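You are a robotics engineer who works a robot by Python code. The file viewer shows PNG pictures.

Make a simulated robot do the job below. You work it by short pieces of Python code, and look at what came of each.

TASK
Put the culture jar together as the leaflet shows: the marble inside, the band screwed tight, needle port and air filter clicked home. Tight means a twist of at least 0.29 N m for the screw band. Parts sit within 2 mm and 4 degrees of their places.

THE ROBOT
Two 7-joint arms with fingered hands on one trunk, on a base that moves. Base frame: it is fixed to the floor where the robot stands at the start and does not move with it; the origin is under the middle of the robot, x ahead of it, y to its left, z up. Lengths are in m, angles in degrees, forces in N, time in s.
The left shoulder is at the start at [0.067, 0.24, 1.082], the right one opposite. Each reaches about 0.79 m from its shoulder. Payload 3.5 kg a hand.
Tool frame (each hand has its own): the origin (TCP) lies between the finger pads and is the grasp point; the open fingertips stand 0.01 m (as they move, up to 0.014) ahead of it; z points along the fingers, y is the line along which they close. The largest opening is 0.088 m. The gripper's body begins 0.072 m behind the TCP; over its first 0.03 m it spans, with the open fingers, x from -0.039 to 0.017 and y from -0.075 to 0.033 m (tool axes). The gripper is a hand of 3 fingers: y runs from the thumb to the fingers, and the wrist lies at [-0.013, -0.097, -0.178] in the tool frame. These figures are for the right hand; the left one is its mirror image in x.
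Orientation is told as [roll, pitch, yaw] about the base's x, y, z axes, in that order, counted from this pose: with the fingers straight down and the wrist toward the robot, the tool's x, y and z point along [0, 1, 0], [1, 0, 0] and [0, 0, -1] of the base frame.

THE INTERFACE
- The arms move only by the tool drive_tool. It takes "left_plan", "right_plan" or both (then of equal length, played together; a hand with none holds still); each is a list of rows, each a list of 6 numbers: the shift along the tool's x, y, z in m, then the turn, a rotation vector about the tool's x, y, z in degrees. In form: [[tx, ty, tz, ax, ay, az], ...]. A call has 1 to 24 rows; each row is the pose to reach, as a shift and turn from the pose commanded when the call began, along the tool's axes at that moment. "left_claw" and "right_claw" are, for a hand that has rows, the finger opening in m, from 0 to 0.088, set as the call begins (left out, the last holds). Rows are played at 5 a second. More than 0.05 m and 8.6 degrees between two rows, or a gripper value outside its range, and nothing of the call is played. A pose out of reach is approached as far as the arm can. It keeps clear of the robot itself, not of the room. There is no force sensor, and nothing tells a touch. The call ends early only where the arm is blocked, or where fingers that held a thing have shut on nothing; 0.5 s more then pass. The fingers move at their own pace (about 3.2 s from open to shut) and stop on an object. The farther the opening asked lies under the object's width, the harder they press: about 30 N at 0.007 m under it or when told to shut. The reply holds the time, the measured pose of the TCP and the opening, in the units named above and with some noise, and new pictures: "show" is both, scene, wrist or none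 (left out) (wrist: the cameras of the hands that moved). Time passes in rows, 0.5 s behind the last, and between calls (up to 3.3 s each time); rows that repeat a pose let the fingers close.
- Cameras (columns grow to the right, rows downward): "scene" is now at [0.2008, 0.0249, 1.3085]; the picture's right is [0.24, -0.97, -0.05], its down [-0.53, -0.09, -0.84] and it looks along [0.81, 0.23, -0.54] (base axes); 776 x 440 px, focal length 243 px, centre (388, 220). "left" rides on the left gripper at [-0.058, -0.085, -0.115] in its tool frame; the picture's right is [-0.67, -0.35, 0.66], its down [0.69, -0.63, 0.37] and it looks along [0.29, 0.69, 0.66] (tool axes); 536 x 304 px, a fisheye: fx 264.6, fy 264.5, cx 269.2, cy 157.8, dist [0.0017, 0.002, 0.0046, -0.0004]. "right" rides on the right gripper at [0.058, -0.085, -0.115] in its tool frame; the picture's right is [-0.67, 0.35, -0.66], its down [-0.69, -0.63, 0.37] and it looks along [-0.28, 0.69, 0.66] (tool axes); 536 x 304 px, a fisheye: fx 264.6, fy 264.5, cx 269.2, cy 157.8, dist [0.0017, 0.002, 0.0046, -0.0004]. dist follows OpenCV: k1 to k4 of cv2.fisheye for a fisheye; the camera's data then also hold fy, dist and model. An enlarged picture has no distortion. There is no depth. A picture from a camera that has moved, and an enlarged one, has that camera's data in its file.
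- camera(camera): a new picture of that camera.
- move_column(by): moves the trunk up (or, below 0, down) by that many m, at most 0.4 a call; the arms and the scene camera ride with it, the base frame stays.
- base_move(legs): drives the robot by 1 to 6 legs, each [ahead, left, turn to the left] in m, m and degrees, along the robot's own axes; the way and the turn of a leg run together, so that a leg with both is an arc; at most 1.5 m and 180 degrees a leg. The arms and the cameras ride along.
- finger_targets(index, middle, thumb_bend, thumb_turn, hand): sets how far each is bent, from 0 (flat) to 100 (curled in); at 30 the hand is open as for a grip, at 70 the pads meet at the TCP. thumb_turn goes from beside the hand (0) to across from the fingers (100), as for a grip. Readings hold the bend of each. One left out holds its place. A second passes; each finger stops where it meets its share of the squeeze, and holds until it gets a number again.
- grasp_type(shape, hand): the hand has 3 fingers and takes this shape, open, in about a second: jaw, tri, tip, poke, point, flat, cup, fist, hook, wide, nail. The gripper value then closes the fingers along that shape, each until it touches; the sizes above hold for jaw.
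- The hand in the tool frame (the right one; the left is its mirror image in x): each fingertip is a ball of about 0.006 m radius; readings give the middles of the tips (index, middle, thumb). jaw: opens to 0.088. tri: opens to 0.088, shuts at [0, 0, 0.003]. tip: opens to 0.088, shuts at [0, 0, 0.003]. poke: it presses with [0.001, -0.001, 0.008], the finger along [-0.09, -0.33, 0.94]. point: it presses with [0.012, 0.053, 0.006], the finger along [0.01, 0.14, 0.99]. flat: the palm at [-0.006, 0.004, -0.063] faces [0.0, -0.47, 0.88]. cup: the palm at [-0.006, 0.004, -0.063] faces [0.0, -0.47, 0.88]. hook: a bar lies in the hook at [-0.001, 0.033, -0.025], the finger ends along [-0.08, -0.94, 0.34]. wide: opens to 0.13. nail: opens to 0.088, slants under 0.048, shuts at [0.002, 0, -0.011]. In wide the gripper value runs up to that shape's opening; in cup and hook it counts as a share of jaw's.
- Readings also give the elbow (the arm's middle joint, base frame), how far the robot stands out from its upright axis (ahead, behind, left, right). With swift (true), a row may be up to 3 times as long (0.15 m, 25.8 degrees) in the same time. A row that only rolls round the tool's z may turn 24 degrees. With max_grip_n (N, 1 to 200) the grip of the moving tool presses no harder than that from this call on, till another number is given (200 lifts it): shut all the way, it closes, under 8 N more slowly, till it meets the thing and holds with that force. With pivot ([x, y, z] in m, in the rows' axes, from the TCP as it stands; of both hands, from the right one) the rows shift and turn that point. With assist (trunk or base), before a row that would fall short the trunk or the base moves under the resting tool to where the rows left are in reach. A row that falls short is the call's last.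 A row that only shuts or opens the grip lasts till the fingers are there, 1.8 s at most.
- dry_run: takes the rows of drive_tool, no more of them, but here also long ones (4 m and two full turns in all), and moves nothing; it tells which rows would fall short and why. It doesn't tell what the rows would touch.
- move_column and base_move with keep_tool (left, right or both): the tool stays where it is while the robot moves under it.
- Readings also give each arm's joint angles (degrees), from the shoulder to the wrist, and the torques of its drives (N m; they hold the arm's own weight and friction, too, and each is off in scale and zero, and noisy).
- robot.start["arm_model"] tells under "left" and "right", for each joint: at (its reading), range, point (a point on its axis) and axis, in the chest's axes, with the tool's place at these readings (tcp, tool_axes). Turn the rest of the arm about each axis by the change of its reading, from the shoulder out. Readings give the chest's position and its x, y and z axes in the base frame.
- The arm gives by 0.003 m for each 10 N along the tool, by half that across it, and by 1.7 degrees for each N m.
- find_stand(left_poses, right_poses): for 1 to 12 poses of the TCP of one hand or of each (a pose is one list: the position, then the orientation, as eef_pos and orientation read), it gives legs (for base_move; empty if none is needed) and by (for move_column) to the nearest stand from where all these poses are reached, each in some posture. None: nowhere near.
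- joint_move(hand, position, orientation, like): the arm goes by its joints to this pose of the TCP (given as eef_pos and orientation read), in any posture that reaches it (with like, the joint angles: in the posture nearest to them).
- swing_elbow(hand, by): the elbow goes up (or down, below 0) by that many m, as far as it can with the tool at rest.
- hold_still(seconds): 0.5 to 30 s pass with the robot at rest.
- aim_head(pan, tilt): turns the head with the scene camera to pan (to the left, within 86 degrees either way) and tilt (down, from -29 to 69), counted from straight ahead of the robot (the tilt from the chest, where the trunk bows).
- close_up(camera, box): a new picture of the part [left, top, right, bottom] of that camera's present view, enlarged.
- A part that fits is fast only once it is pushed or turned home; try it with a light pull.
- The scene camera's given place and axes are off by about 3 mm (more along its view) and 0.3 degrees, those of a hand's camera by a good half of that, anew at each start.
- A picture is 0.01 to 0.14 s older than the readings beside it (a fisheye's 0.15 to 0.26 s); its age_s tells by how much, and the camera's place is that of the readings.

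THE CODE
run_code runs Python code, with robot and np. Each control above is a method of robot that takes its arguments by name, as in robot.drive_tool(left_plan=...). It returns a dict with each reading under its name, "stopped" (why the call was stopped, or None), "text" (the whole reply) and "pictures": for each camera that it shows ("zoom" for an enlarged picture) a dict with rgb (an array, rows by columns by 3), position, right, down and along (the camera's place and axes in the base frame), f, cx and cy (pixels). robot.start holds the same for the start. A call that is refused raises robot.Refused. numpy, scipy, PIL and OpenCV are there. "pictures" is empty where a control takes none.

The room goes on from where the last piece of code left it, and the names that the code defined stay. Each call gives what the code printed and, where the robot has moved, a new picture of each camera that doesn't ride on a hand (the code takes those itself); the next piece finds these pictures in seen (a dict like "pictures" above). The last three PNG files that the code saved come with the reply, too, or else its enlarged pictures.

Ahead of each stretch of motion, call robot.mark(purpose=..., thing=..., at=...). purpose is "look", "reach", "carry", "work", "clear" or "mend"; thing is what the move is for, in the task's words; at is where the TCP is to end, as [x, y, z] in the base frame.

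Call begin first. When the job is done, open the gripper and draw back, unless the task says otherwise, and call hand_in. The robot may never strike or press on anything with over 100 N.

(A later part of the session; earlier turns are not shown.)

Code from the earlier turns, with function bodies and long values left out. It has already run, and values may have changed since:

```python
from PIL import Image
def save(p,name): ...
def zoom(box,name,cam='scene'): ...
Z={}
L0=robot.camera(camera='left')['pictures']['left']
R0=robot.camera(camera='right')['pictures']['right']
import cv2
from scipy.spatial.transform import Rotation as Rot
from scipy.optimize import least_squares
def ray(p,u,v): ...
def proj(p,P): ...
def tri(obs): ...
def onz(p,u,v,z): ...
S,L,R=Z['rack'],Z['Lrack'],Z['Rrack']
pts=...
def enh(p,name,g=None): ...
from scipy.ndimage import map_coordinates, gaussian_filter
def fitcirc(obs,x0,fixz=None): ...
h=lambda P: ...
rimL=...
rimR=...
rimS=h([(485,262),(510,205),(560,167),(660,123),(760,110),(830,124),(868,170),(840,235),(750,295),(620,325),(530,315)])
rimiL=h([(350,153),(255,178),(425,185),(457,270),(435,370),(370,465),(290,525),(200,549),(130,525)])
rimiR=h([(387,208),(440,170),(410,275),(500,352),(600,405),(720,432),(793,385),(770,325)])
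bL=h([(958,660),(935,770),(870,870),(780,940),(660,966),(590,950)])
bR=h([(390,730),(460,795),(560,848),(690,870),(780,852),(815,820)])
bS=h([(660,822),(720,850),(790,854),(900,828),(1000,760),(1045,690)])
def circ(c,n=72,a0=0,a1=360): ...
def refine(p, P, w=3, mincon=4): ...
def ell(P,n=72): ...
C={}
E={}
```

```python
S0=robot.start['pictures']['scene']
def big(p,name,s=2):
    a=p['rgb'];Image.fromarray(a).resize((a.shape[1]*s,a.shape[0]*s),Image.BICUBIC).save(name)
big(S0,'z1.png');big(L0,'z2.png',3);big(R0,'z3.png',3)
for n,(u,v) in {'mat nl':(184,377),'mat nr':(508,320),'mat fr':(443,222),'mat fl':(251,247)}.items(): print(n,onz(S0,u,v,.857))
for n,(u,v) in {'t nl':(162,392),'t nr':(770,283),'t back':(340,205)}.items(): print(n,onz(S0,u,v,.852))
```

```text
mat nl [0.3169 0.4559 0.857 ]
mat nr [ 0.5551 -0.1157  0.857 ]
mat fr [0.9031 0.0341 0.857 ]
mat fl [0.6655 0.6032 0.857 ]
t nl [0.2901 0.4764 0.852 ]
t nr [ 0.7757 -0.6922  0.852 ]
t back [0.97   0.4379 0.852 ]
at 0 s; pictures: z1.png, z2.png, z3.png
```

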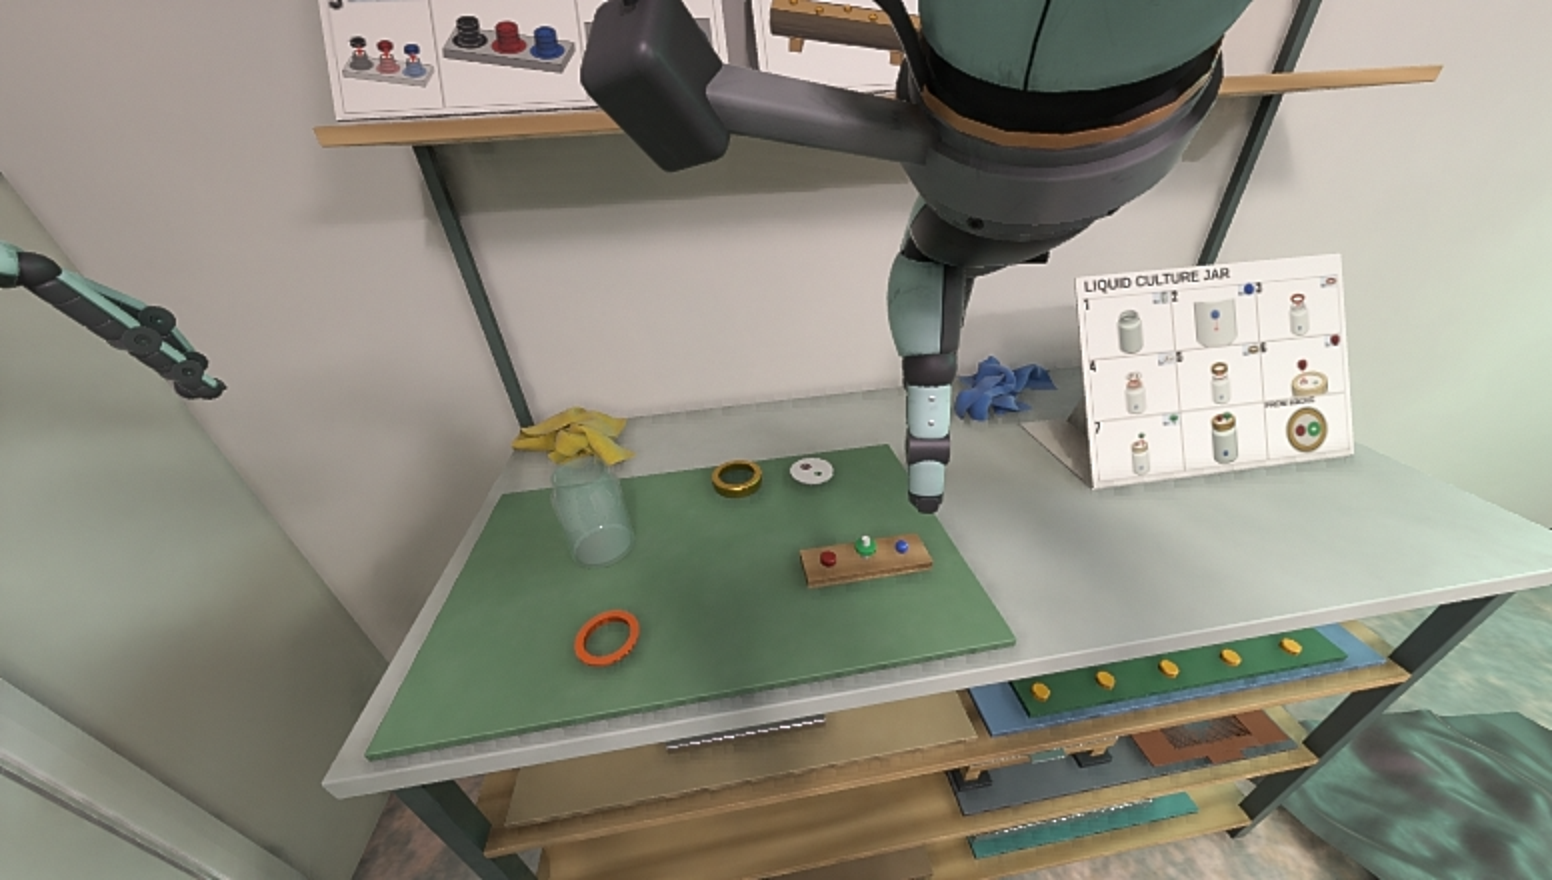

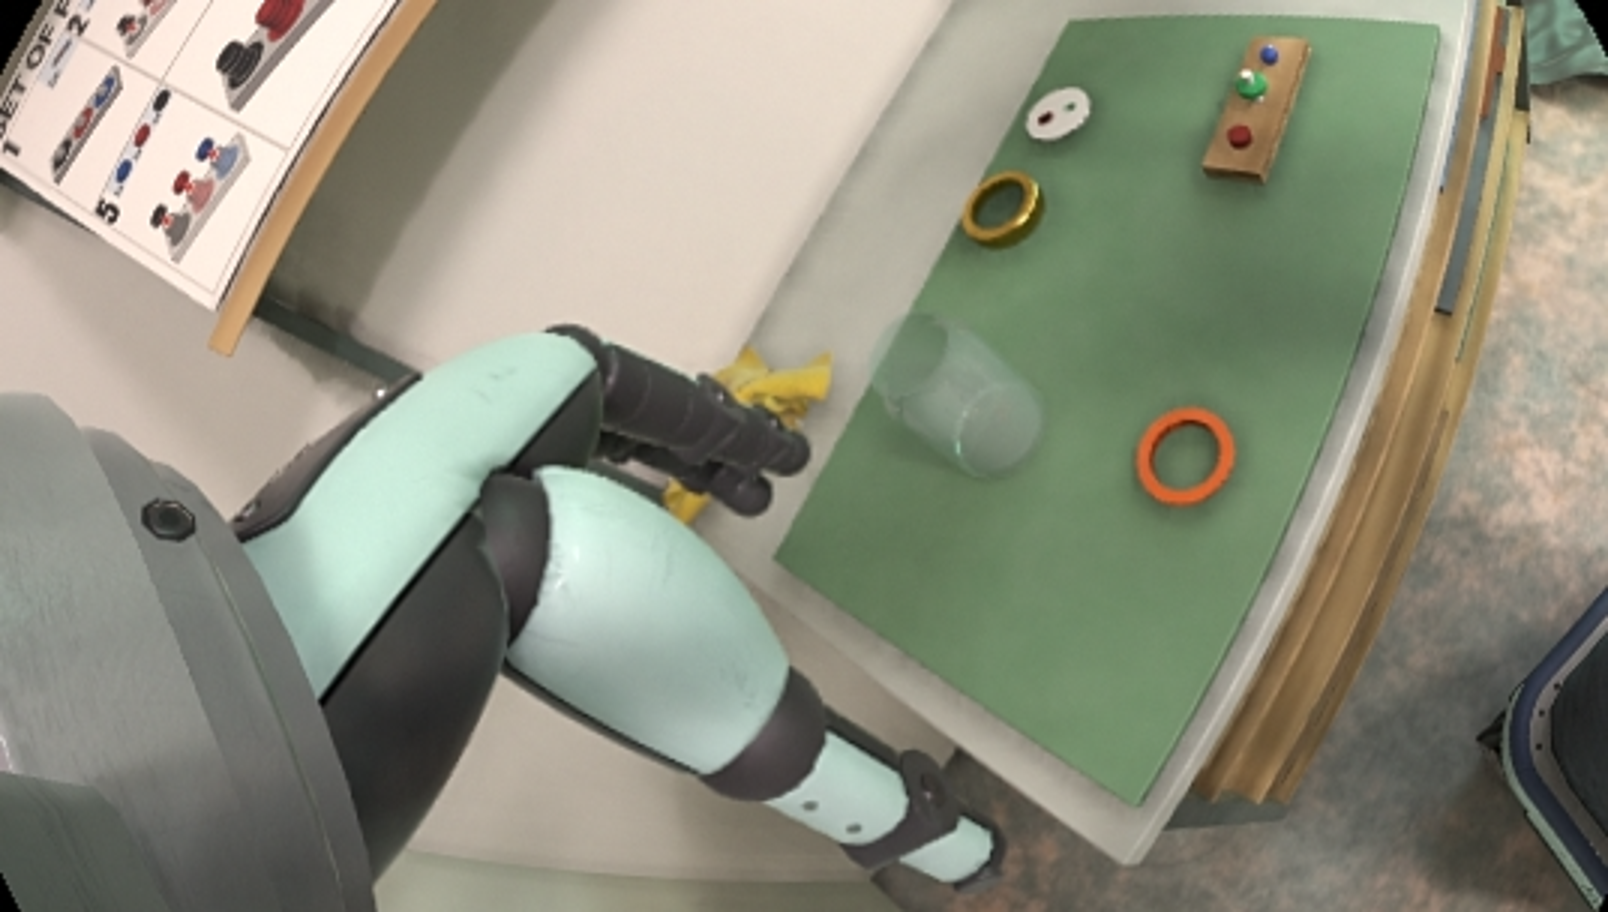

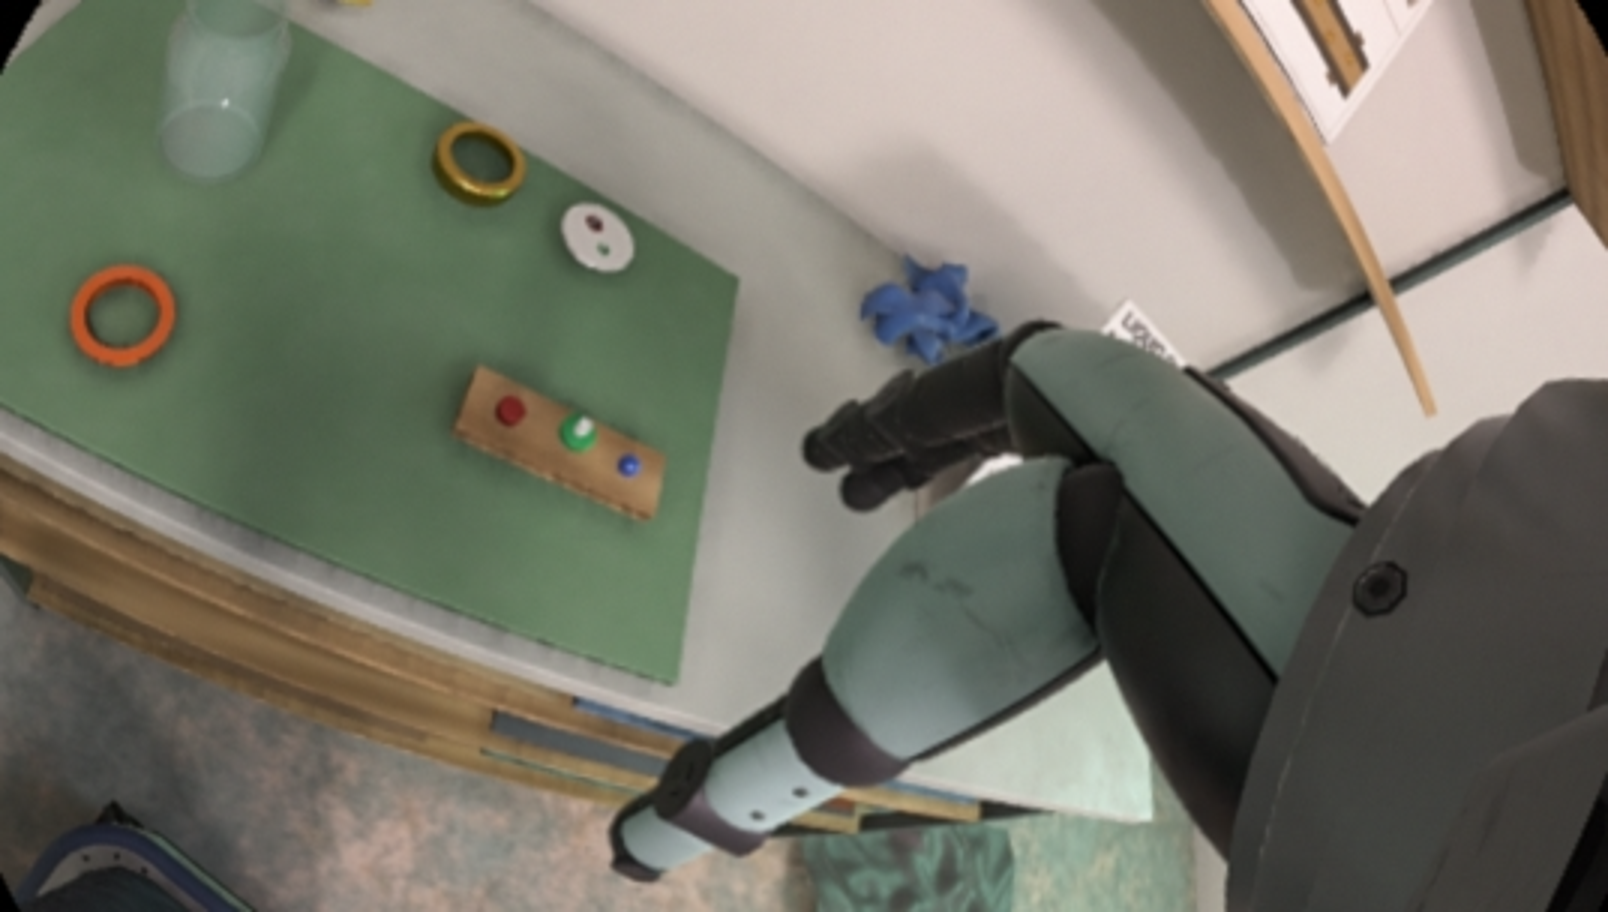

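```python
th=np.radians(22.6);U=np.array([np.cos(th),np.sin(th),0]);V=np.array([-np.sin(th),np.cos(th),0])
uv=lambda X:np.array([X@U,X@V,X[2]])
print('shelf L',uv(tri([(S0,157,64),(L0,70,115)])[0]),'shelf R',uv(tri([(S0,720,35),(R0,478,137)])[0]))
print('table nl',uv(tri([(S0,162,391),(L0,375,288)])[0]))
print('base corner',tri([(L0,1478/3,738/3),(R0,113/3,802/3)]))
print('wall floor',uv(onz(S0,196,398,0)),uv(onz(S0,176,438,0)),uv(onz(L0,872/3,880/3,0)))
print('low shelf',uv(tri([(S0,243,426),(L0,1247/3,800/3)])[0]))
print('cloth',uv(onz(S0,645,400,0)),uv(onz(S0,690,438,0)),uv(onz(L0,1530/3,88/3,0)),uv(onz(L0,1600/3,78/3,0)))
AM=robot.start['arm_model']
def fk(hand,q,all=False):
    m=AM[hand];Rm=np.eye(3);t=np.zeros(3);pts=[];axs=[]
    for i in range(7):
        a=np.array(m['axis'][i]);a=a/np.linalg.norm(a);p=np.array(m['point'][i])
        pts.append(Rm@p+t);axs.append(Rm@a)
        ang=np.radians(q[i]-m['at'][i]);K=np.array([[0,-a[2],a[1]],[a[2],0,-a[0]],[-a[1],a[0],0]])
        Ri=np.eye(3)+np.sin(ang)*K+(1-np.cos(ang))*K@K
        t=t+Rm@(p-Ri@p);Rm=Rm@Ri
    P=Rm@np.array(m['tcp'])+t;T=Rm@np.array(m['tool_axes']).T
    return (P,T,np.array(pts),np.array(axs)) if all else (P,T)
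B0=np.array([[0,1,0],[1,0,0],[0,0,-1.]]).T
def o2R(o): return Rot.from_euler('xyz',o,degrees=True).as_matrix()@B0
def R2o(Rm): return Rot.from_matrix(Rm@B0.T).as_euler('xyz',degrees=True)
print(fk('right',np.zeros(7),True))
print(fk('left',np.zeros(7),True))
print(robot.find_stand(right_poses=[[.649,.002,.88,0,0,45],[.596,.38,1.0,0,0,45],[.596,.38,1.0,0,0,110],[.596,.38,1.0,0,0,10],[.801,.14,.865,0,0,45],[.759,.248,.865,0,0,60]],left_poses=[[.468,.299,.867,0,0,0]])['text'])
```

```text
shelf L [0.8591 0.3291 1.3368] shelf R [ 0.8738 -1.0674  1.3328]
table nl [0.4563 0.3341 0.8461]
base corner (array([0.214 , 0.186 , 0.0441]), [0.0018634014173042857, 0.001863401417304231])
wall floor [0.87   0.8554 0.    ] [0.7196 0.8641 0.    ] [1.0779 0.8602 0.    ]
low shelf [0.4542 0.2768 0.6384]
cloth [ 0.5099 -1.1853  0.    ] [ 0.3714 -1.2249  0.    ] [ 0.4878 -1.1551  0.    ] [ 0.3355 -1.2221  0.    ]
(array([ 0.0095, -0.2283, -0.7869]), array([[-0.0005,  0.8002, -0.5998],
       [ 1.    ,  0.0011,  0.0008],
       [ 0.0013, -0.5998, -0.8002]]), array([[ 0.0371, -0.1746,  0.0005],
       [ 0.037 , -0.242 ,  0.0004],
       [ 0.0373, -0.2419, -0.0899],
       [ 0.0668, -0.2416, -0.3006],
       [ 0.0381, -0.2415, -0.3921],
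       [ 0.0386, -0.2412, -0.5865],
       [ 0.0387, -0.2412, -0.6415]]), array([[-0.0004, -0.9557,  0.2942],
       [-1.    , -0.0004, -0.0025],
       [ 0.0025,  0.0012, -1.    ],
       [ 0.0004, -1.    , -0.0013],
       [ 0.0027,  0.0013, -1.    ],
       [ 0.0017, -0.8653, -0.5013],
       [ 0.0026,  0.0013, -1.    ]]))
(array([ 0.0092,  0.2273, -0.7863]), array([[-0.0003,  0.8002, -0.5998],
       [ 1.    ,  0.0011,  0.001 ],
       [ 0.0014, -0.5998, -0.8002]]), array([[ 0.037 ,  0.1714,  0.001 ],
       [ 0.037 ,  0.2388,  0.0011],
       [ 0.0372,  0.2389, -0.0893],
       [ 0.0666,  0.2392, -0.3   ],
       [ 0.038 ,  0.2393, -0.3915],
       [ 0.0385,  0.2396, -0.5859],
       [ 0.0386,  0.2397, -0.6409]]), array([[ 0.001 , -0.9549, -0.2969],
       [ 1.    ,  0.0003,  0.0024],
       [-0.0024, -0.0014,  1.    ],
       [ 0.0004, -1.    , -0.0014],
       [-0.0025, -0.0014,  1.    ],
       [-0.001 , -0.8666,  0.499 ],
       [-0.0025, -0.0014,  1.    ]]))
legs: [[0.15, 0.075, 0.0], [0.0, 0.0, 30.0]]
by: 0.0
at 0 s; pictures: scene
```

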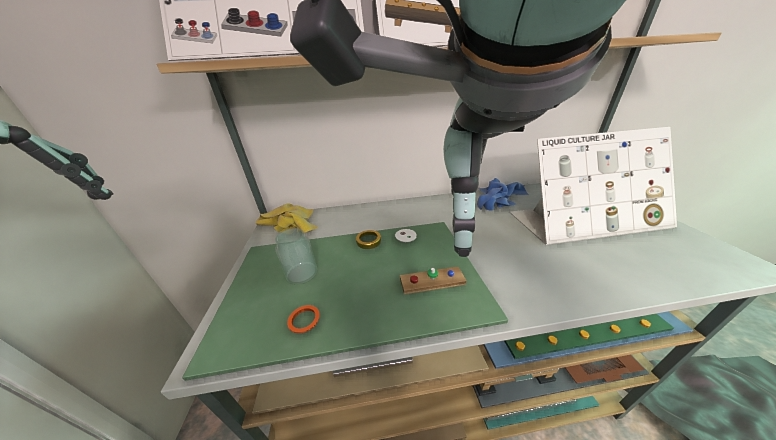

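```python
LIM=np.array(AM['right']['range'])
def ik(hand,P,Rm,cp,cR,q0,wq=1e-4,qref=None):
    Pc=cR.T@(np.array(P)-cp);Rc=cR.T@Rm
    qref=q0 if qref is None else qref
    def res(q):
        p,T=fk(hand,q)
        return np.r_[(p-Pc)*10,Rot.from_matrix(T.T@Rc).as_rotvec()*2,wq*(q-qref)]
    s=least_squares(res,np.clip(q0,LIM[:,0]+3.1,LIM[:,1]-3.1),bounds=(LIM[:,0]+3,LIM[:,1]-3),max_nfev=60)
    e=np.linalg.norm(res(s.x)[:6])
    el=cR@fk(hand,s.x,True)[2][3]+cp
    return s.x,e,el
import time
t0=time.time()
rng=np.random.default_rng(0)
for dz in (0.15,0.25):
  cp=np.array([0.01,0,1.085+dz]);cR=np.eye(3)
  print('dz',dz)
  sols=[]
  for i in range(14):
    q0=np.r_[40,40,-20,70,rng.uniform(-150,150,3)]
    q,e,el=ik('right',[.517,0,.99],o2R([0,0,60]),cp,cR,q0,qref=np.r_[40,40,0,70,0,0,0])
    if e<.01 and not any(np.abs(q-s).max()<10 for s in sols): sols.append(q);print(q.round(0),el)
  for s in sols[:2]:
    for rg in (range(60,200,20),range(40,-80,-20)):
      q=s
      for y in rg:
        q,e,el=ik('right',[.517,0,.99],o2R([0,0,y]),cp,cR,q);print('  ',y,q.round(0),round(e,3),el.round(2))
print(time.time()-t0)
```

```text
dz 0.15
[ 56.  29. -49.  92.  84. -79.  24.] [ 0.3226 -0.3246  1.1128]
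[  61.   33.  -56.   93. -134.   72.  164.] [ 0.3307 -0.3341  1.1375]
[ 38. -20.   7.  91. 145. 126.  93.] [ 0.233  -0.1199  1.0233]
   60 [ 56.  29. -49.  92.  84. -79.  24.] 0.0 [ 0.32 -0.32  1.11]
   80 [ 57.  26. -45.  83. 100. -84.  -3.] 0.0 [ 0.33 -0.31  1.11]
   100 [ 60.  22. -43.  72. 114. -96. -23.] 0.0 [ 0.34 -0.28  1.12]
   120 [  65.   17.  -42.   58.  126. -111.  -39.] 0.0 [ 0.35 -0.25  1.14]
   140 [  72.   10.  -42.   41.  135. -127.  -53.] 0.0 [ 0.35 -0.2   1.16]
   160 [  85.   -1.  -56.   11.  150. -139.  -77.] 0.02 [ 0.35 -0.13  1.21]
   180 [  87.   -3.  -69.   11.  161. -147.  -88.] 0.125 [ 0.34 -0.11  1.21]
   40 [ 55.  28. -50.  98.  70. -86.  52.] 0.0 [ 0.32 -0.32  1.1 ]
   20 [  54.   24.  -50.  100.   63. -101.   80.] 0.0 [ 0.32 -0.3   1.09]
   0 [  54.   17.  -49.   98.   61. -119.  105.] 0.0 [ 0.32 -0.27  1.08]
   -20 [  51.    7.  -43.   92.   61. -141.  127.] 0.0 [ 0.3  -0.22  1.06]
   -40 [  47.   -8.  -31.   82.   51. -158.  143.] 0.0 [ 0.27 -0.15  1.05]
   -60 [  48.  -20.  -17.   71.   34. -161.  152.] 0.06 [ 0.26 -0.1   1.06]
   60 [  61.   33.  -56.   93. -134.   72.  164.] 0.0 [ 0.33 -0.33  1.14]
   80 [  62.   31.  -55.   84. -118.   75.  134.] 0.0 [ 0.34 -0.32  1.14]
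   100 [  66.   28.  -56.   72. -107.   84.  103.] 0.0 [ 0.35 -0.3   1.15]
   120 [  72.   23.  -61.   58. -102.   97.   74.] 0.0 [ 0.36 -0.26  1.18]
   140 [  80.   15.  -69.   41. -100.  112.   42.] 0.0 [ 0.36 -0.21  1.2 ]
   160 [  87.   -0.  -83.   11. -105.  134.   -1.] 0.02 [ 0.35 -0.13  1.21]
   180 [  89.   -3.  -92.   11. -110.  142.  -24.] 0.125 [ 0.34 -0.11  1.21]
   40 [  50.   23.  -41.   95. -161.   91.  169.] 0.156 [ 0.31 -0.3   1.08]
   20 [  51.   21.  -36.   88. -161.   96.  169.] 0.71 [ 0.31 -0.29  1.08]
   0 [  56.   18.  -34.   76. -161.  103.  169.] 1.267 [ 0.33 -0.27  1.1 ]
   -20 [  92.   -8.  -50.    5. -161.  110.  169.] 1.588 [ 0.33 -0.09  1.24]
   -40 [  98.  -16. -104.    5. -161.  161.  169.] 1.749 [ 0.3  -0.05  1.23]
   -60 [  97.  -14. -105.    5. -161.  161.  169.] 1.823 [ 0.31 -0.06  1.23]
dz 0.25
[ 43.  20. -44.  83.  71. -74.  10.] [ 0.2814 -0.2968  1.1416]
[  47.   24.  -51.   83. -143.   68.  155.] [ 0.2951 -0.3105  1.1625]
[  99.   24. -130.   83. -121.    1. -122.] [ 0.3677 -0.2383  1.3872]
[  99.   24. -130.   83.   63.   -1.   55.] [ 0.3678 -0.2389  1.3868]
   60 [ 43.  20. -44.  83.  71. -74.  10.] 0.0 [ 0.28 -0.3   1.14]
   80 [ 46.  18. -41.  74.  88. -80. -16.] 0.0 [ 0.29 -0.28  1.15]
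   100 [ 51.  14. -38.  61. 102. -92. -37.] 0.0 [ 0.31 -0.26  1.17]
   120 [  58.    8.  -37.   44.  111. -106.  -55.] 0.0 [ 0.33 -0.22  1.2 ]
   140 [  73.   -2.  -50.   11.  128. -113.  -82.] 0.021 [ 0.34 -0.14  1.26]
   160 [  76.   -3.  -60.   11.  136. -120.  -93.] 0.176 [ 0.34 -0.13  1.26]
   180 [  78.   -5.  -69.   11.  140. -126. -106.] 0.276 [ 0.33 -0.12  1.26]
   40 [ 38.  16. -41.  89.  54. -80.  36.] 0.0 [ 0.26 -0.28  1.12]
   20 [ 35.  10. -39.  91.  39. -91.  58.] 0.0 [ 0.25 -0.26  1.1 ]
   0 [  32.    2.  -36.   88.   27. -103.   77.] 0.0 [ 0.23 -0.21  1.09]
   -20 [  32.   -8.  -32.   82.   17. -113.   95.] 0.0 [ 0.22 -0.17  1.09]
   -40 [  34.  -17.  -24.   73.    8. -121.  113.] 0.0 [ 0.22 -0.13  1.11]
   -60 [  42.  -20.  -20.   60.   14. -134.  140.] 0.0 [ 0.24 -0.1   1.14]
   60 [  47.   24.  -51.   83. -143.   68.  155.] 0.0 [ 0.3  -0.31  1.16]
   80 [  51.   23.  -51.   74. -126.   71.  124.] 0.0 [ 0.31 -0.3   1.18]
   100 [  56.   20.  -52.   61. -115.   81.   94.] 0.0 [ 0.32 -0.27  1.2 ]
   120 [  64.   14.  -57.   44. -110.   94.   64.] 0.0 [ 0.34 -0.23  1.22]
   140 [  75.   -1.  -69.   11. -105.  110.   25.] 0.022 [ 0.34 -0.14  1.26]
   160 [  78.   -2.  -82.   11. -102.  117.    6.] 0.177 [ 0.34 -0.13  1.26]
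   180 [  80.   -5.  -90.   11. -106.  123.  -13.] 0.276 [ 0.33 -0.12  1.26]
   40 [  42.   20.  -44.   86. -161.   76.  169.] 0.164 [ 0.28 -0.3   1.14]
   20 [  40.   16.  -36.   80. -161.   78.  169.] 0.691 [ 0.27 -0.28  1.13]
   0 [  38.   13.  -28.   75. -161.   80.  169.] 1.228 [ 0.27 -0.27  1.12]
   -20 [  27.    7.  -15.   77. -161.   70.  169.] 1.764 [ 0.21 -0.26  1.08]
   -40 [  -3.  -20.   -1.   88. -161.   24.  166.] 2.081 [ 0.06 -0.14  1.05]
   -60 [  -3.  -20.    1.   89. -161.   25.  169.] 2.467 [ 0.06 -0.14  1.05]
5.99337363243103
at 0 s; pictures: none, as the robot has not moved
```

```python
def show(r,hands=('left','right'),extra=False):
    print('t',r['clock'],'stopped',r['stopped'])
    for hd in hands:
        print(hd,r[hd+'_eef_pos'],r[hd+'_orientation'],'w',r[hd+'_width'],'bend',r[hd+'_bend'])
        print('   q',r[hd+'_joint angles'],'tau',r[hd+'_joint torques'],'el',r[hd+'_elbow'])
        print('   tips',r[hd+'_fingertips'])
    if extra:
        for k in ('trunk travel left (down, up)','robot x, y, heading','stands out','chest position','chest axes','head pan, tilt'): print(k,r[k])
tgt=0.175*U+0.12*V
d=tgt[:2]-np.array([-0.0034,0.0012]);a=th/2
leg=np.array([[np.cos(a),np.sin(a)],[-np.sin(a),np.cos(a)]])@d/(np.sin(a)/a)
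print(leg)
robot.mark(purpose='reach',thing='marble',at=[0.649,0.002,0.88])
r=robot.move_column(by=0.17);show(r,extra=True)
r=robot.base_move(legs=[[float(leg[0]),float(leg[1]),22.6]]);show(r,extra=True)
st=r
```

```text
[0.1522 0.1511]
t 2.6 stopped None
left [0.3081, 0.3927, 1.3782] [0.1, -0.1, -0.1] w 0.0876 bend [30.0, 30.0, 30.0, 97.0]
   q [-8.3, 105.0, 62.7, 109.0, 148.6, -123.0, 73.6] tau [4.0, 11.42, 4.83, -2.12, -0.08, 0.07, 0.04] el [0.0395, 0.5226, 1.36]
   tips [[-0.0048, 0.0488, 0.0015], [0.0083, 0.0497, 0.0036], [0.0003, -0.0499, 0.0009]]
right [0.4069, 0.0119, 1.3597] [0.0, -0.1, 0.2] w 0.0878 bend [30.0, 30.0, 30.0, 97.0]
   q [139.5, 45.3, -89.4, 97.9, -106.8, 97.3, -128.7] tau [9.89, 3.56, 5.1, -4.51, -0.18, -0.21, 0.01] el [0.2265, -0.278, 1.5266]
   tips [[0.0036, 0.0488, 0.0015], [-0.0091, 0.0496, 0.0036], [0.0003, -0.0494, 0.0012]]
trunk travel left (down, up) [-0.337, 0.117]
robot x, y, heading [-0.0034, 0.0012, 0.0]
stands out [0.47, 0.23, 0.597, 0.335]
chest position [-0.0176, 0.0022, 1.2619]
chest axes [[0.9992, -0.0001, -0.0398], [0.0, 1.0, -0.0015], [0.0398, 0.0015, 0.9992]]
head pan, tilt [14.3, 20.2]
t 4.9 stopped None
left [0.2506, 0.6606, 1.3779] [-0.2, -0.1, 22.5] w 0.0876 bend [30.0, 30.0, 30.0, 97.0]
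   q [-8.3, 105.1, 62.9, 108.9, 148.8, -123.2, 73.9] tau [4.09, 11.37, 4.95, -1.74, -0.1, 0.03, -0.01] el [-0.0512, 0.6766, 1.3601]
   tips [[-0.0048, 0.0488, 0.0015], [0.0083, 0.0497, 0.0036], [0.0003, -0.0499, 0.0009]]
right [0.4888, 0.3475, 1.36] [0.0, 0.3, 22.7] w 0.0878 bend [30.0, 30.0, 30.0, 97.0]
   q [139.6, 45.3, -89.4, 97.4, -106.4, 97.6, -129.2] tau [9.98, 4.03, 5.54, -4.29, -0.25, -0.22, 0.09] el [0.4327, 0.0062, 1.5247]
   tips [[0.0036, 0.0488, 0.0015], [-0.0091, 0.0496, 0.0036], [0.0003, -0.0494, 0.0012]]
trunk travel left (down, up) [-0.337, 0.118]
robot x, y, heading [0.1206, 0.1772, 22.8]
stands out [0.471, 0.264, 0.599, 0.332]
chest position [0.1019, 0.1743, 1.2618]
chest axes [[0.922, 0.385, -0.0409], [-0.3855, 0.9227, -0.0033], [0.0364, 0.0188, 0.9992]]
head pan, tilt [14.3, 20.2]
at 5 s; pictures: scene
```

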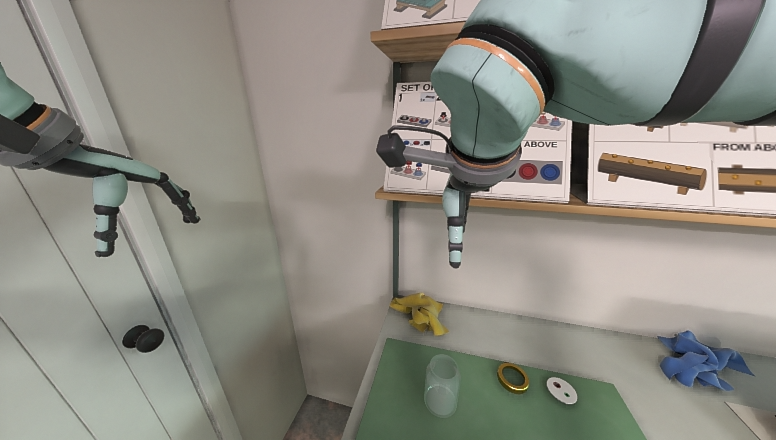

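```python
robot.mark(purpose='look',thing='jar and parts',at=[0.4888,0.3475,1.36])
st=robot.aim_head(pan=-12,tilt=50)
def snap(cam): return robot.camera(camera=cam)['pictures'][cam]
def zoomat(cam,X,rad,name=None,p=None):
    p=snap(cam) if p is None else p
    X=np.array(X[:3],float);d=X-p['position'];d/=np.linalg.norm(d)
    a=np.cross(d,p['down']);a/=np.linalg.norm(a);b=np.cross(d,a)
    Q=proj(p,np.array([X+rad*(a*np.cos(t)+b*np.sin(t)) for t in np.linspace(0,6.28,12)]))
    H,W=p['rgb'].shape[:2]
    box=[max(0,int(Q[:,0].min())),max(0,int(Q[:,1].min())),min(W,int(Q[:,0].max())+1),min(H,int(Q[:,1].max())+1)]
    z=robot.close_up(camera=cam,box=box)['pictures']['zoom'];z['cam']=cam
    if name: save(z,name)
    return z
for k in Z: Z[k]['cam']='left' if k[0]=='L' else 'right' if k[0]=='R' else 'scene'
G={'g_out':[.4678,.2989,.867,.0327],'g_in':[.4678,.2989,.867,.0244],'lid':[.8008,.140,.8653,.0329],'b_in':[.7595,.2477,.8752,.028],'red':[.8085,.1507,.8654,.0086],'grn':[.7942,.1287,.8654,.0059],'rim':[.5957,.3806,.98,.0327]}
Z2={}
for cam in ('scene','left','right'):
    p=snap(cam);save(p,cam+'.png')
    for k,X,rad in (('g',G['g_out'],.042),('lid',G['lid'],.042),('band',G['b_in'],.048),('rim',G['rim'],.045),('rack',[.631,.044,.88],.08)):
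        try: Z2[cam,k]=zoomat(cam,X,rad,p=p)
        except Exception as e: print(cam,k,e)
def draw(p,curves,col=(255,0,255)):
    a=p['rgb'].copy()
    for c in curves:
        for u,v in proj(p,c):
            if 0<=u<a.shape[1]-1 and 0<=v<a.shape[0]-1: cv2.circle(a,(int(round(u*16)),int(round(v*16))),14,col,-1,cv2.LINE_AA,4)
    return a
def mosaic(ims,name,h=400,ncol=3):
    ims=[cv2.resize(a,(int(a.shape[1]*h/a.shape[0]),h),interpolation=cv2.INTER_AREA if h<a.shape[0] else cv2.INTER_CUBIC) for a in ims]
    rows=[np.hstack(ims[i:i+ncol]) for i in range(0,len(ims),ncol)];W=max(r.shape[1] for r in rows)
    Image.fromarray(np.vstack([np.pad(r,((0,0),(0,W-r.shape[1]),(0,0))) for r in rows])).save(name)
for cam in ('scene','left','right'):
    mosaic([draw(p,[circ(c,24) for c in G.values()]) for (c_,k),p in Z2.items() if c_==cam],'m_'+cam+'.png',h=330 if cam=='scene' else 450)
```

```text
at 6 s; pictures: scene, m_scene.png, m_left.png, m_right.png
```

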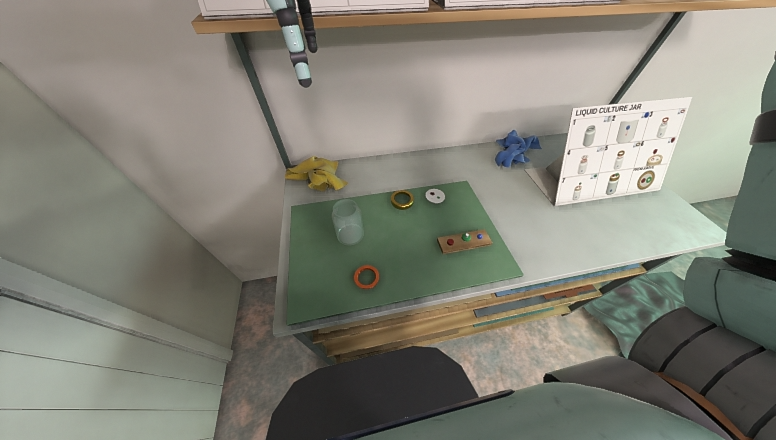

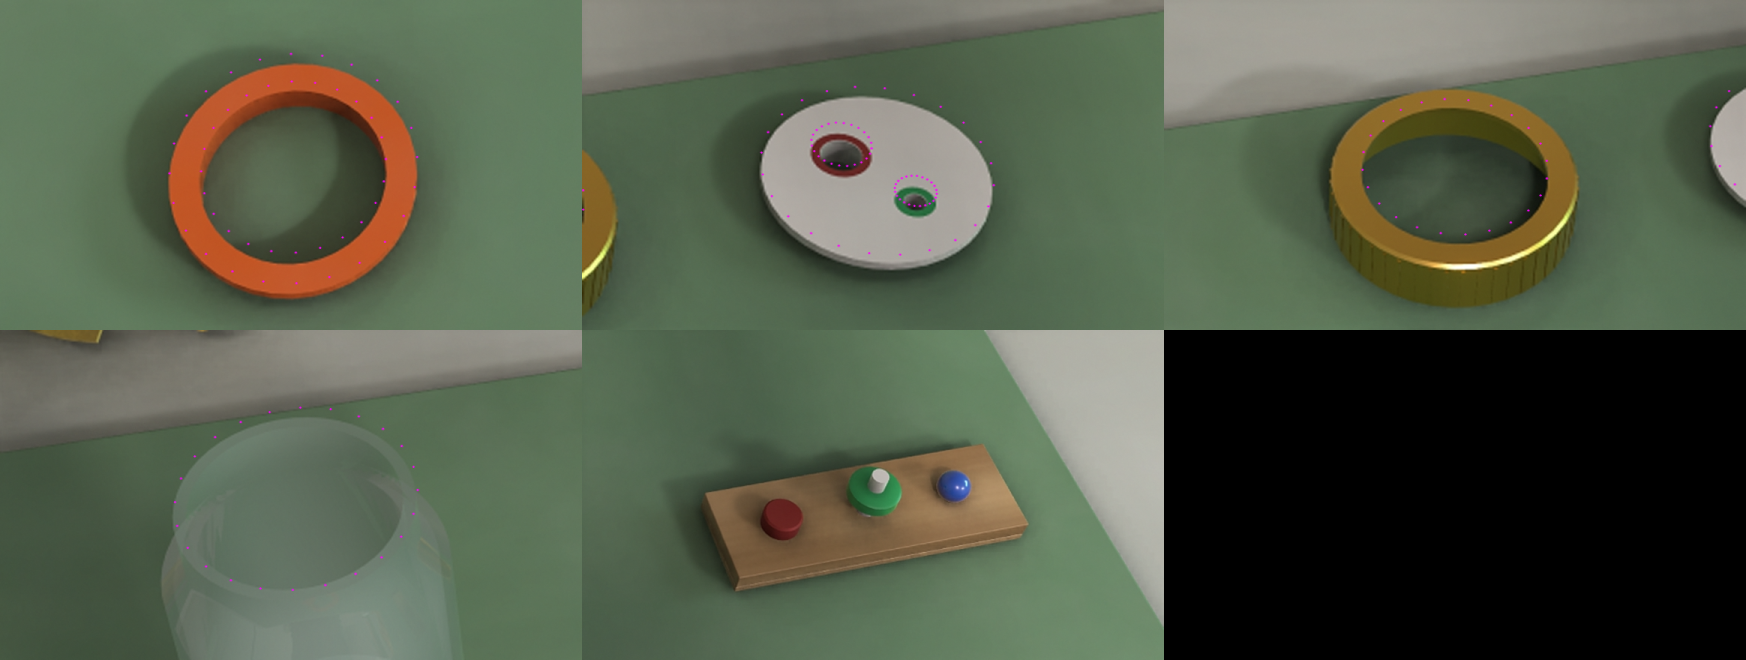

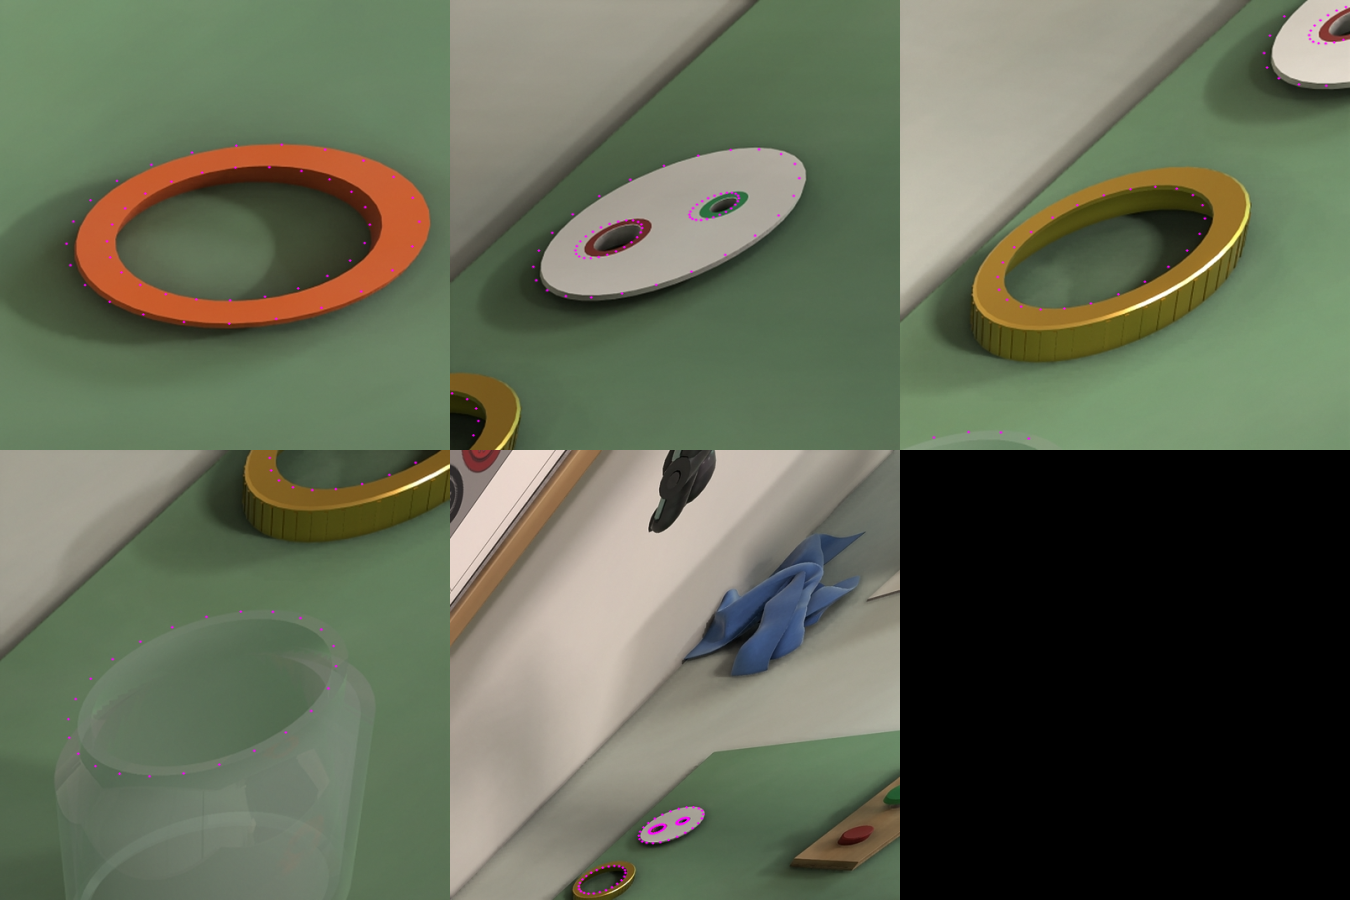

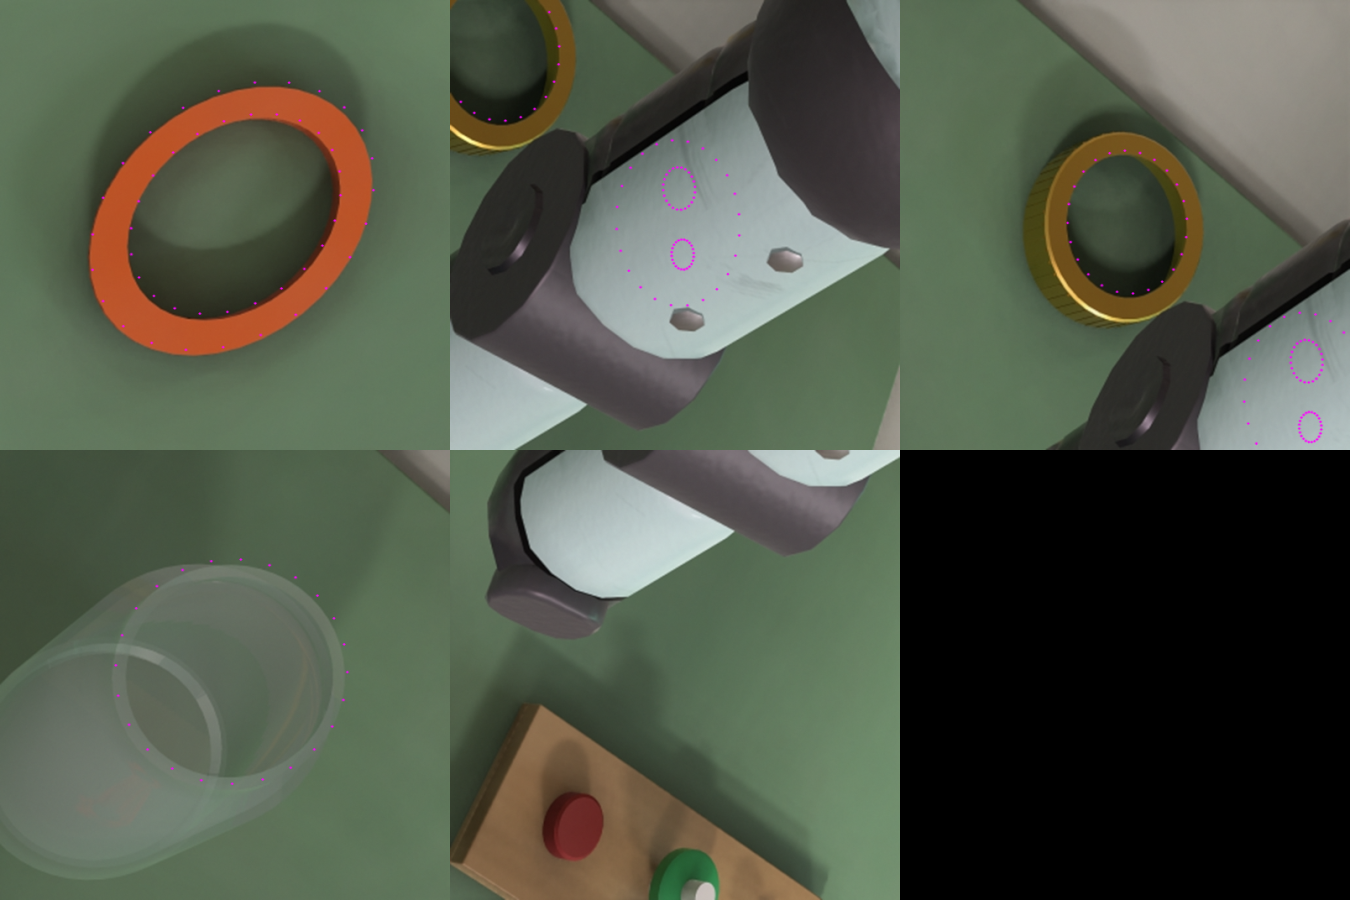

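```python
CAL={c:np.zeros(6) for c in('scene','left','right')}
def cor(p,cal=None):
    x=(CAL if cal is None else cal)[p['cam']]
    M=np.array([p['right'],p['down'],p['along']]).T
    M2=M@Rot.from_rotvec(x[3:]).as_matrix()
    q=dict(p);q['position']=np.array(p['position'])+M@x[:3];q['right'],q['down'],q['along']=M2.T
    return q
def autosnap(p,c,rng_=20,w=2.5,mincon=1.5,a0=0,a1=360,n=72):
    P=proj(cor(p),circ(c,n,a0,a1))
    img=gaussian_filter(p['rgb'].astype(float),(1.3,1.3,0));gy,gx=np.gradient(img,axis=(0,1))
    T=np.gradient(P,axis=0);N=np.c_[T[:,1],-T[:,0]];N/=np.linalg.norm(N,axis=1)[:,None]
    best=(-1,0,0);H,W=img.shape[:2]
    for dx in range(-rng_,rng_+1):
        for dy in range(-rng_,rng_+1):
            u=np.clip(np.round(P[:,0]+dx).astype(int),0,W-1);v=np.clip(np.round(P[:,1]+dy).astype(int),0,H-1)
            s=np.sqrt(np.linalg.norm(gx[v,u]*N[:,:1]+gy[v,u]*N[:,1:],axis=1)).sum()
            if s>best[0]: best=(s,dx,dy)
    return refine(p,P+best[1:],w,mincon)
OBS=[(k,p,P) for k in E for p,P in E[k]]
for (cam,k),p in Z2.items():
    for kk in {'g':['g_in'],'lid':['red','grn'],'band':['b_in'],'rim':['rim'],'rack':[]}[k]:
        if cam=='right' and k=='lid': continue
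        OBS.append((kk,p,autosnap(p,G[kk])))
OBS=[o for o in OBS if o[0] not in('g_out','lid')]
POBS=[(k,c,u) for k,v in pts.items() for c,u in zip((S,L,R),v) if k in('marble','filtertop','porttop')]
def blue(p):
    a=p['rgb'].astype(int);m=((a[...,2]-a[...,0]>25)&(a[...,2]-a[...,1]>10)).astype(np.uint8)
    cs,_=cv2.findContours(m,cv2.RETR_EXTERNAL,cv2.CHAIN_APPROX_NONE);c=max(cs,key=cv2.contourArea)
    return cv2.fitEllipse(cv2.convexHull(c))
POBS.append(('marble',Z2['scene','rack'],blue(Z2['scene','rack'])[0]))
print([blue(p) for p in (S,L,R,Z2['scene','rack'])])
PT={'marble':[.649,.002,.876],'filtertop':[.6314,.044,.8986],'porttop':[.6136,.0858,.879]}
def rays(p,P):
    P=np.atleast_2d(P);d=np.array(p['along'])+((P[:,:1]-p['cx'])/p['f'])*np.array(p['right'])+((P[:,1:]-p['cy'])/p['f'])*np.array(p['down'])
    return np.array(p['position']),d/np.linalg.norm(d,axis=1)[:,None]
def cres(q,P,c):
    o,d=rays(q,P);X=o+d*((c[2]-o[2])/d[:,2:]);e=X[:,:2]-c[:2];rr=np.linalg.norm(e,axis=1);n=e/rr[:,None]
    dn=(d[:,:2]*n).sum(1);return (rr-c[3])*np.abs(d[:,2])/np.hypot(dn,d[:,2])
def bundle(verbose=True):
    ks=sorted({o[0] for o in OBS});ps=sorted({o[0] for o in POBS});cams=list(CAL)
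    def unpack(x):
        cal={c:x[6*i:6*i+6] for i,c in enumerate(cams)};g={k:x[18+4*i:22+4*i] for i,k in enumerate(ks)};n=18+4*len(ks)
        return cal,g,{k:x[n+3*i:n+3*i+3] for i,k in enumerate(ps)}
    def res(x,rep=False):
        cal,g,pt=unpack(x);out=[]
        for k,p,P in OBS:
            e=cres(cor(p,cal),P,g[k]);sg=.00012+.0003*np.linalg.norm(g[k][:3]-p['position']);out.append(e/sg*np.sqrt(4/len(e)))
            if rep: print(k,p['cam'],len(e),round(1000*np.sqrt(np.mean(e**2)),2),end=' | ')
        for k,p,u in POBS:
            o,d=rays(cor(p,cal),np.array(u));e=np.cross(pt[k]-o,d[0]);sg=.00012+.0003*np.linalg.norm(pt[k]-o);out.append(e/sg)
            if rep: print(k,p['cam'],round(1000*np.linalg.norm(e),2),end=' | ')
        for c in cams:
            s=1 if c=='scene' else .6
            out.append(cal[c]/(s*np.array([.002,.002,.003,.004,.004,.004])))
        return np.concatenate(out)
    x0=np.concatenate([CAL[c] for c in cams]+[G[k] for k in ks]+[PT[k] for k in ps])
    s=least_squares(res,x0,x_scale=1e-3)
    if verbose: res(s.x,True);print()
    cal,g,pt=unpack(s.x);CAL.update(cal);G.update(g);PT.update(pt)
    sd=unpack(np.sqrt(np.diag(np.linalg.inv(s.jac.T@s.jac))))
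    for c in cams: print(c,CAL[c][:3]*1000,np.degrees(CAL[c][3:]))
    for k in ks: print(k,G[k],sd[1][k]*1000)
    for k in ps: print(k,PT[k],sd[2][k]*1000)
bundle()
for k in('g_out','lid'): print(k,fitcirc([(cor(p),P) for p,P in E[k]],G[k]))
print('bot',fitcirc([(cor(Z['Ljar']),bL),(cor(Z['Rjar']),bR),(cor(Z['jar2']),bS)],[.6,.4,.86,.03]))
for k,v in pts.items(): print(k,*tri([(cor(c),*u) for c,u in zip((S,L,R),v)]))
```

```text
[((577.8275756835938, 170.57659912109375), (62.13857650756836, 67.85076141357422), 133.81712341308594), ((268.88299560546875, 192.745361328125), (30.458391189575195, 43.076438903808594), 56.07078552246094), ((398.2062072753906, 311.74945068359375), (38.660945892333984, 39.19183349609375), 15.027314186096191), ((497.1458740234375, 207.593017578125), (38.850799560546875, 41.641380310058594), 123.5331802368164)]
g_in scene 50 0.06 | g_in left 53 0.19 | g_in right 49 0.21 | b_in scene 63 0.07 | b_in left 53 0.08 | b_in right 51 0.07 | red scene 72 0.07 | red left 69 0.13 | red right 71 0.14 | grn scene 72 0.06 | grn left 72 0.14 | grn right 72 0.16 | rim scene 66 0.12 | rim left 42 0.21 | rim right 62 0.25 | g_in scene 62 0.07 | red scene 72 0.07 | grn scene 72 0.07 | b_in scene 72 0.08 | rim scene 61 0.08 | g_in left 61 0.17 | red left 72 0.08 | grn left 72 0.08 | b_in left 72 0.16 | rim left 62 0.34 | g_in right 70 0.34 | b_in right 72 0.17 | rim right 64 0.21 | marble scene 0.19 | marble left 0.51 | marble right 0.41 | filtertop scene 0.07 | filtertop left 0.34 | filtertop right 0.2 | porttop scene 0.24 | porttop left 0.8 | porttop right 0.41 | marble scene 0.18 | 
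scene [1.7971 0.1716 1.4409] [ 0.3473 -0.0834 -0.1342]
left [ 0.3536 -1.0584 -0.6791] [ 0.0282 -0.1011 -0.1323]
right [ 0.872   1.3486 -0.7255] [ 0.2599  0.0044 -0.1544]
b_in [0.7583 0.2475 0.8792 0.0279] [0.9212 0.9304 0.582  0.0876]
g_in [0.4683 0.2975 0.8696 0.0244] [0.71   0.723  0.6487 0.0728]
grn [0.7923 0.1293 0.87   0.0057] [1.0477 0.9424 0.6615 0.0991]
red [0.8065 0.1512 0.8701 0.0085] [1.0521 0.9548 0.6615 0.1008]
rim [0.5941 0.3791 0.9831 0.0326] [0.7224 0.8142 0.5668 0.0776]
filtertop [0.6314 0.0441 0.9021] [0.9793 0.8276 0.8361]
marble [0.6492 0.0022 0.88  ] [1.0341 0.8539 0.8564]
porttop [0.6137 0.0855 0.8824] [0.9388 0.8152 0.8306]
g_out (array([0.4687, 0.2978, 0.869 , 0.0325]), np.float64(0.11440071762141674))
lid (array([0.7994, 0.1406, 0.87  , 0.0326]), np.float64(0.5204625955607501))
bot (array([0.5947, 0.3795, 0.8632, 0.0399]), np.float64(0.3911434886574413))
marble [0.6491 0.0023 0.8801] [0.0001041933842132037, 0.00041946193332768623, 0.0005027849791027314]
filtertop [0.6314 0.0441 0.9021] [9.019779638120872e-05, 0.0003119672458401763, 0.0002230674040964519]
porttop [0.6136 0.0855 0.8824] [0.0002864133321953573, 0.0007488292718131182, 0.0004662236656469961]
c_nl [0.5792 0.1032 0.8739] [0.0004476326643781729, 0.0005540535677037311, 0.00012336681881389304]
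c_fl [0.6252 0.1223 0.8736] [0.00014291473460965645, 0.00033438467721202356, 0.00019854966057309884]
c_fr [ 0.6834 -0.0155  0.874 ] [0.0001507519506651692, 7.931455857713433e-05, 0.00020407274410062662]
c_nr [ 0.6385 -0.0348  0.8736] [0.00016040190765139473, 0.0009777267869503115, 0.0008953419272249927]
c_nl_b [0.5807 0.1032 0.8604] [0.0002141333714850643, 0.00017182173473646983, 0.00030437405786735793]
c_nr_b [ 0.6385 -0.0354  0.8612] [0.0003409799151540202, 0.00040464207923213396, 0.0006508518064751365]
at 6 s; pictures: none, as the robot has not moved
```

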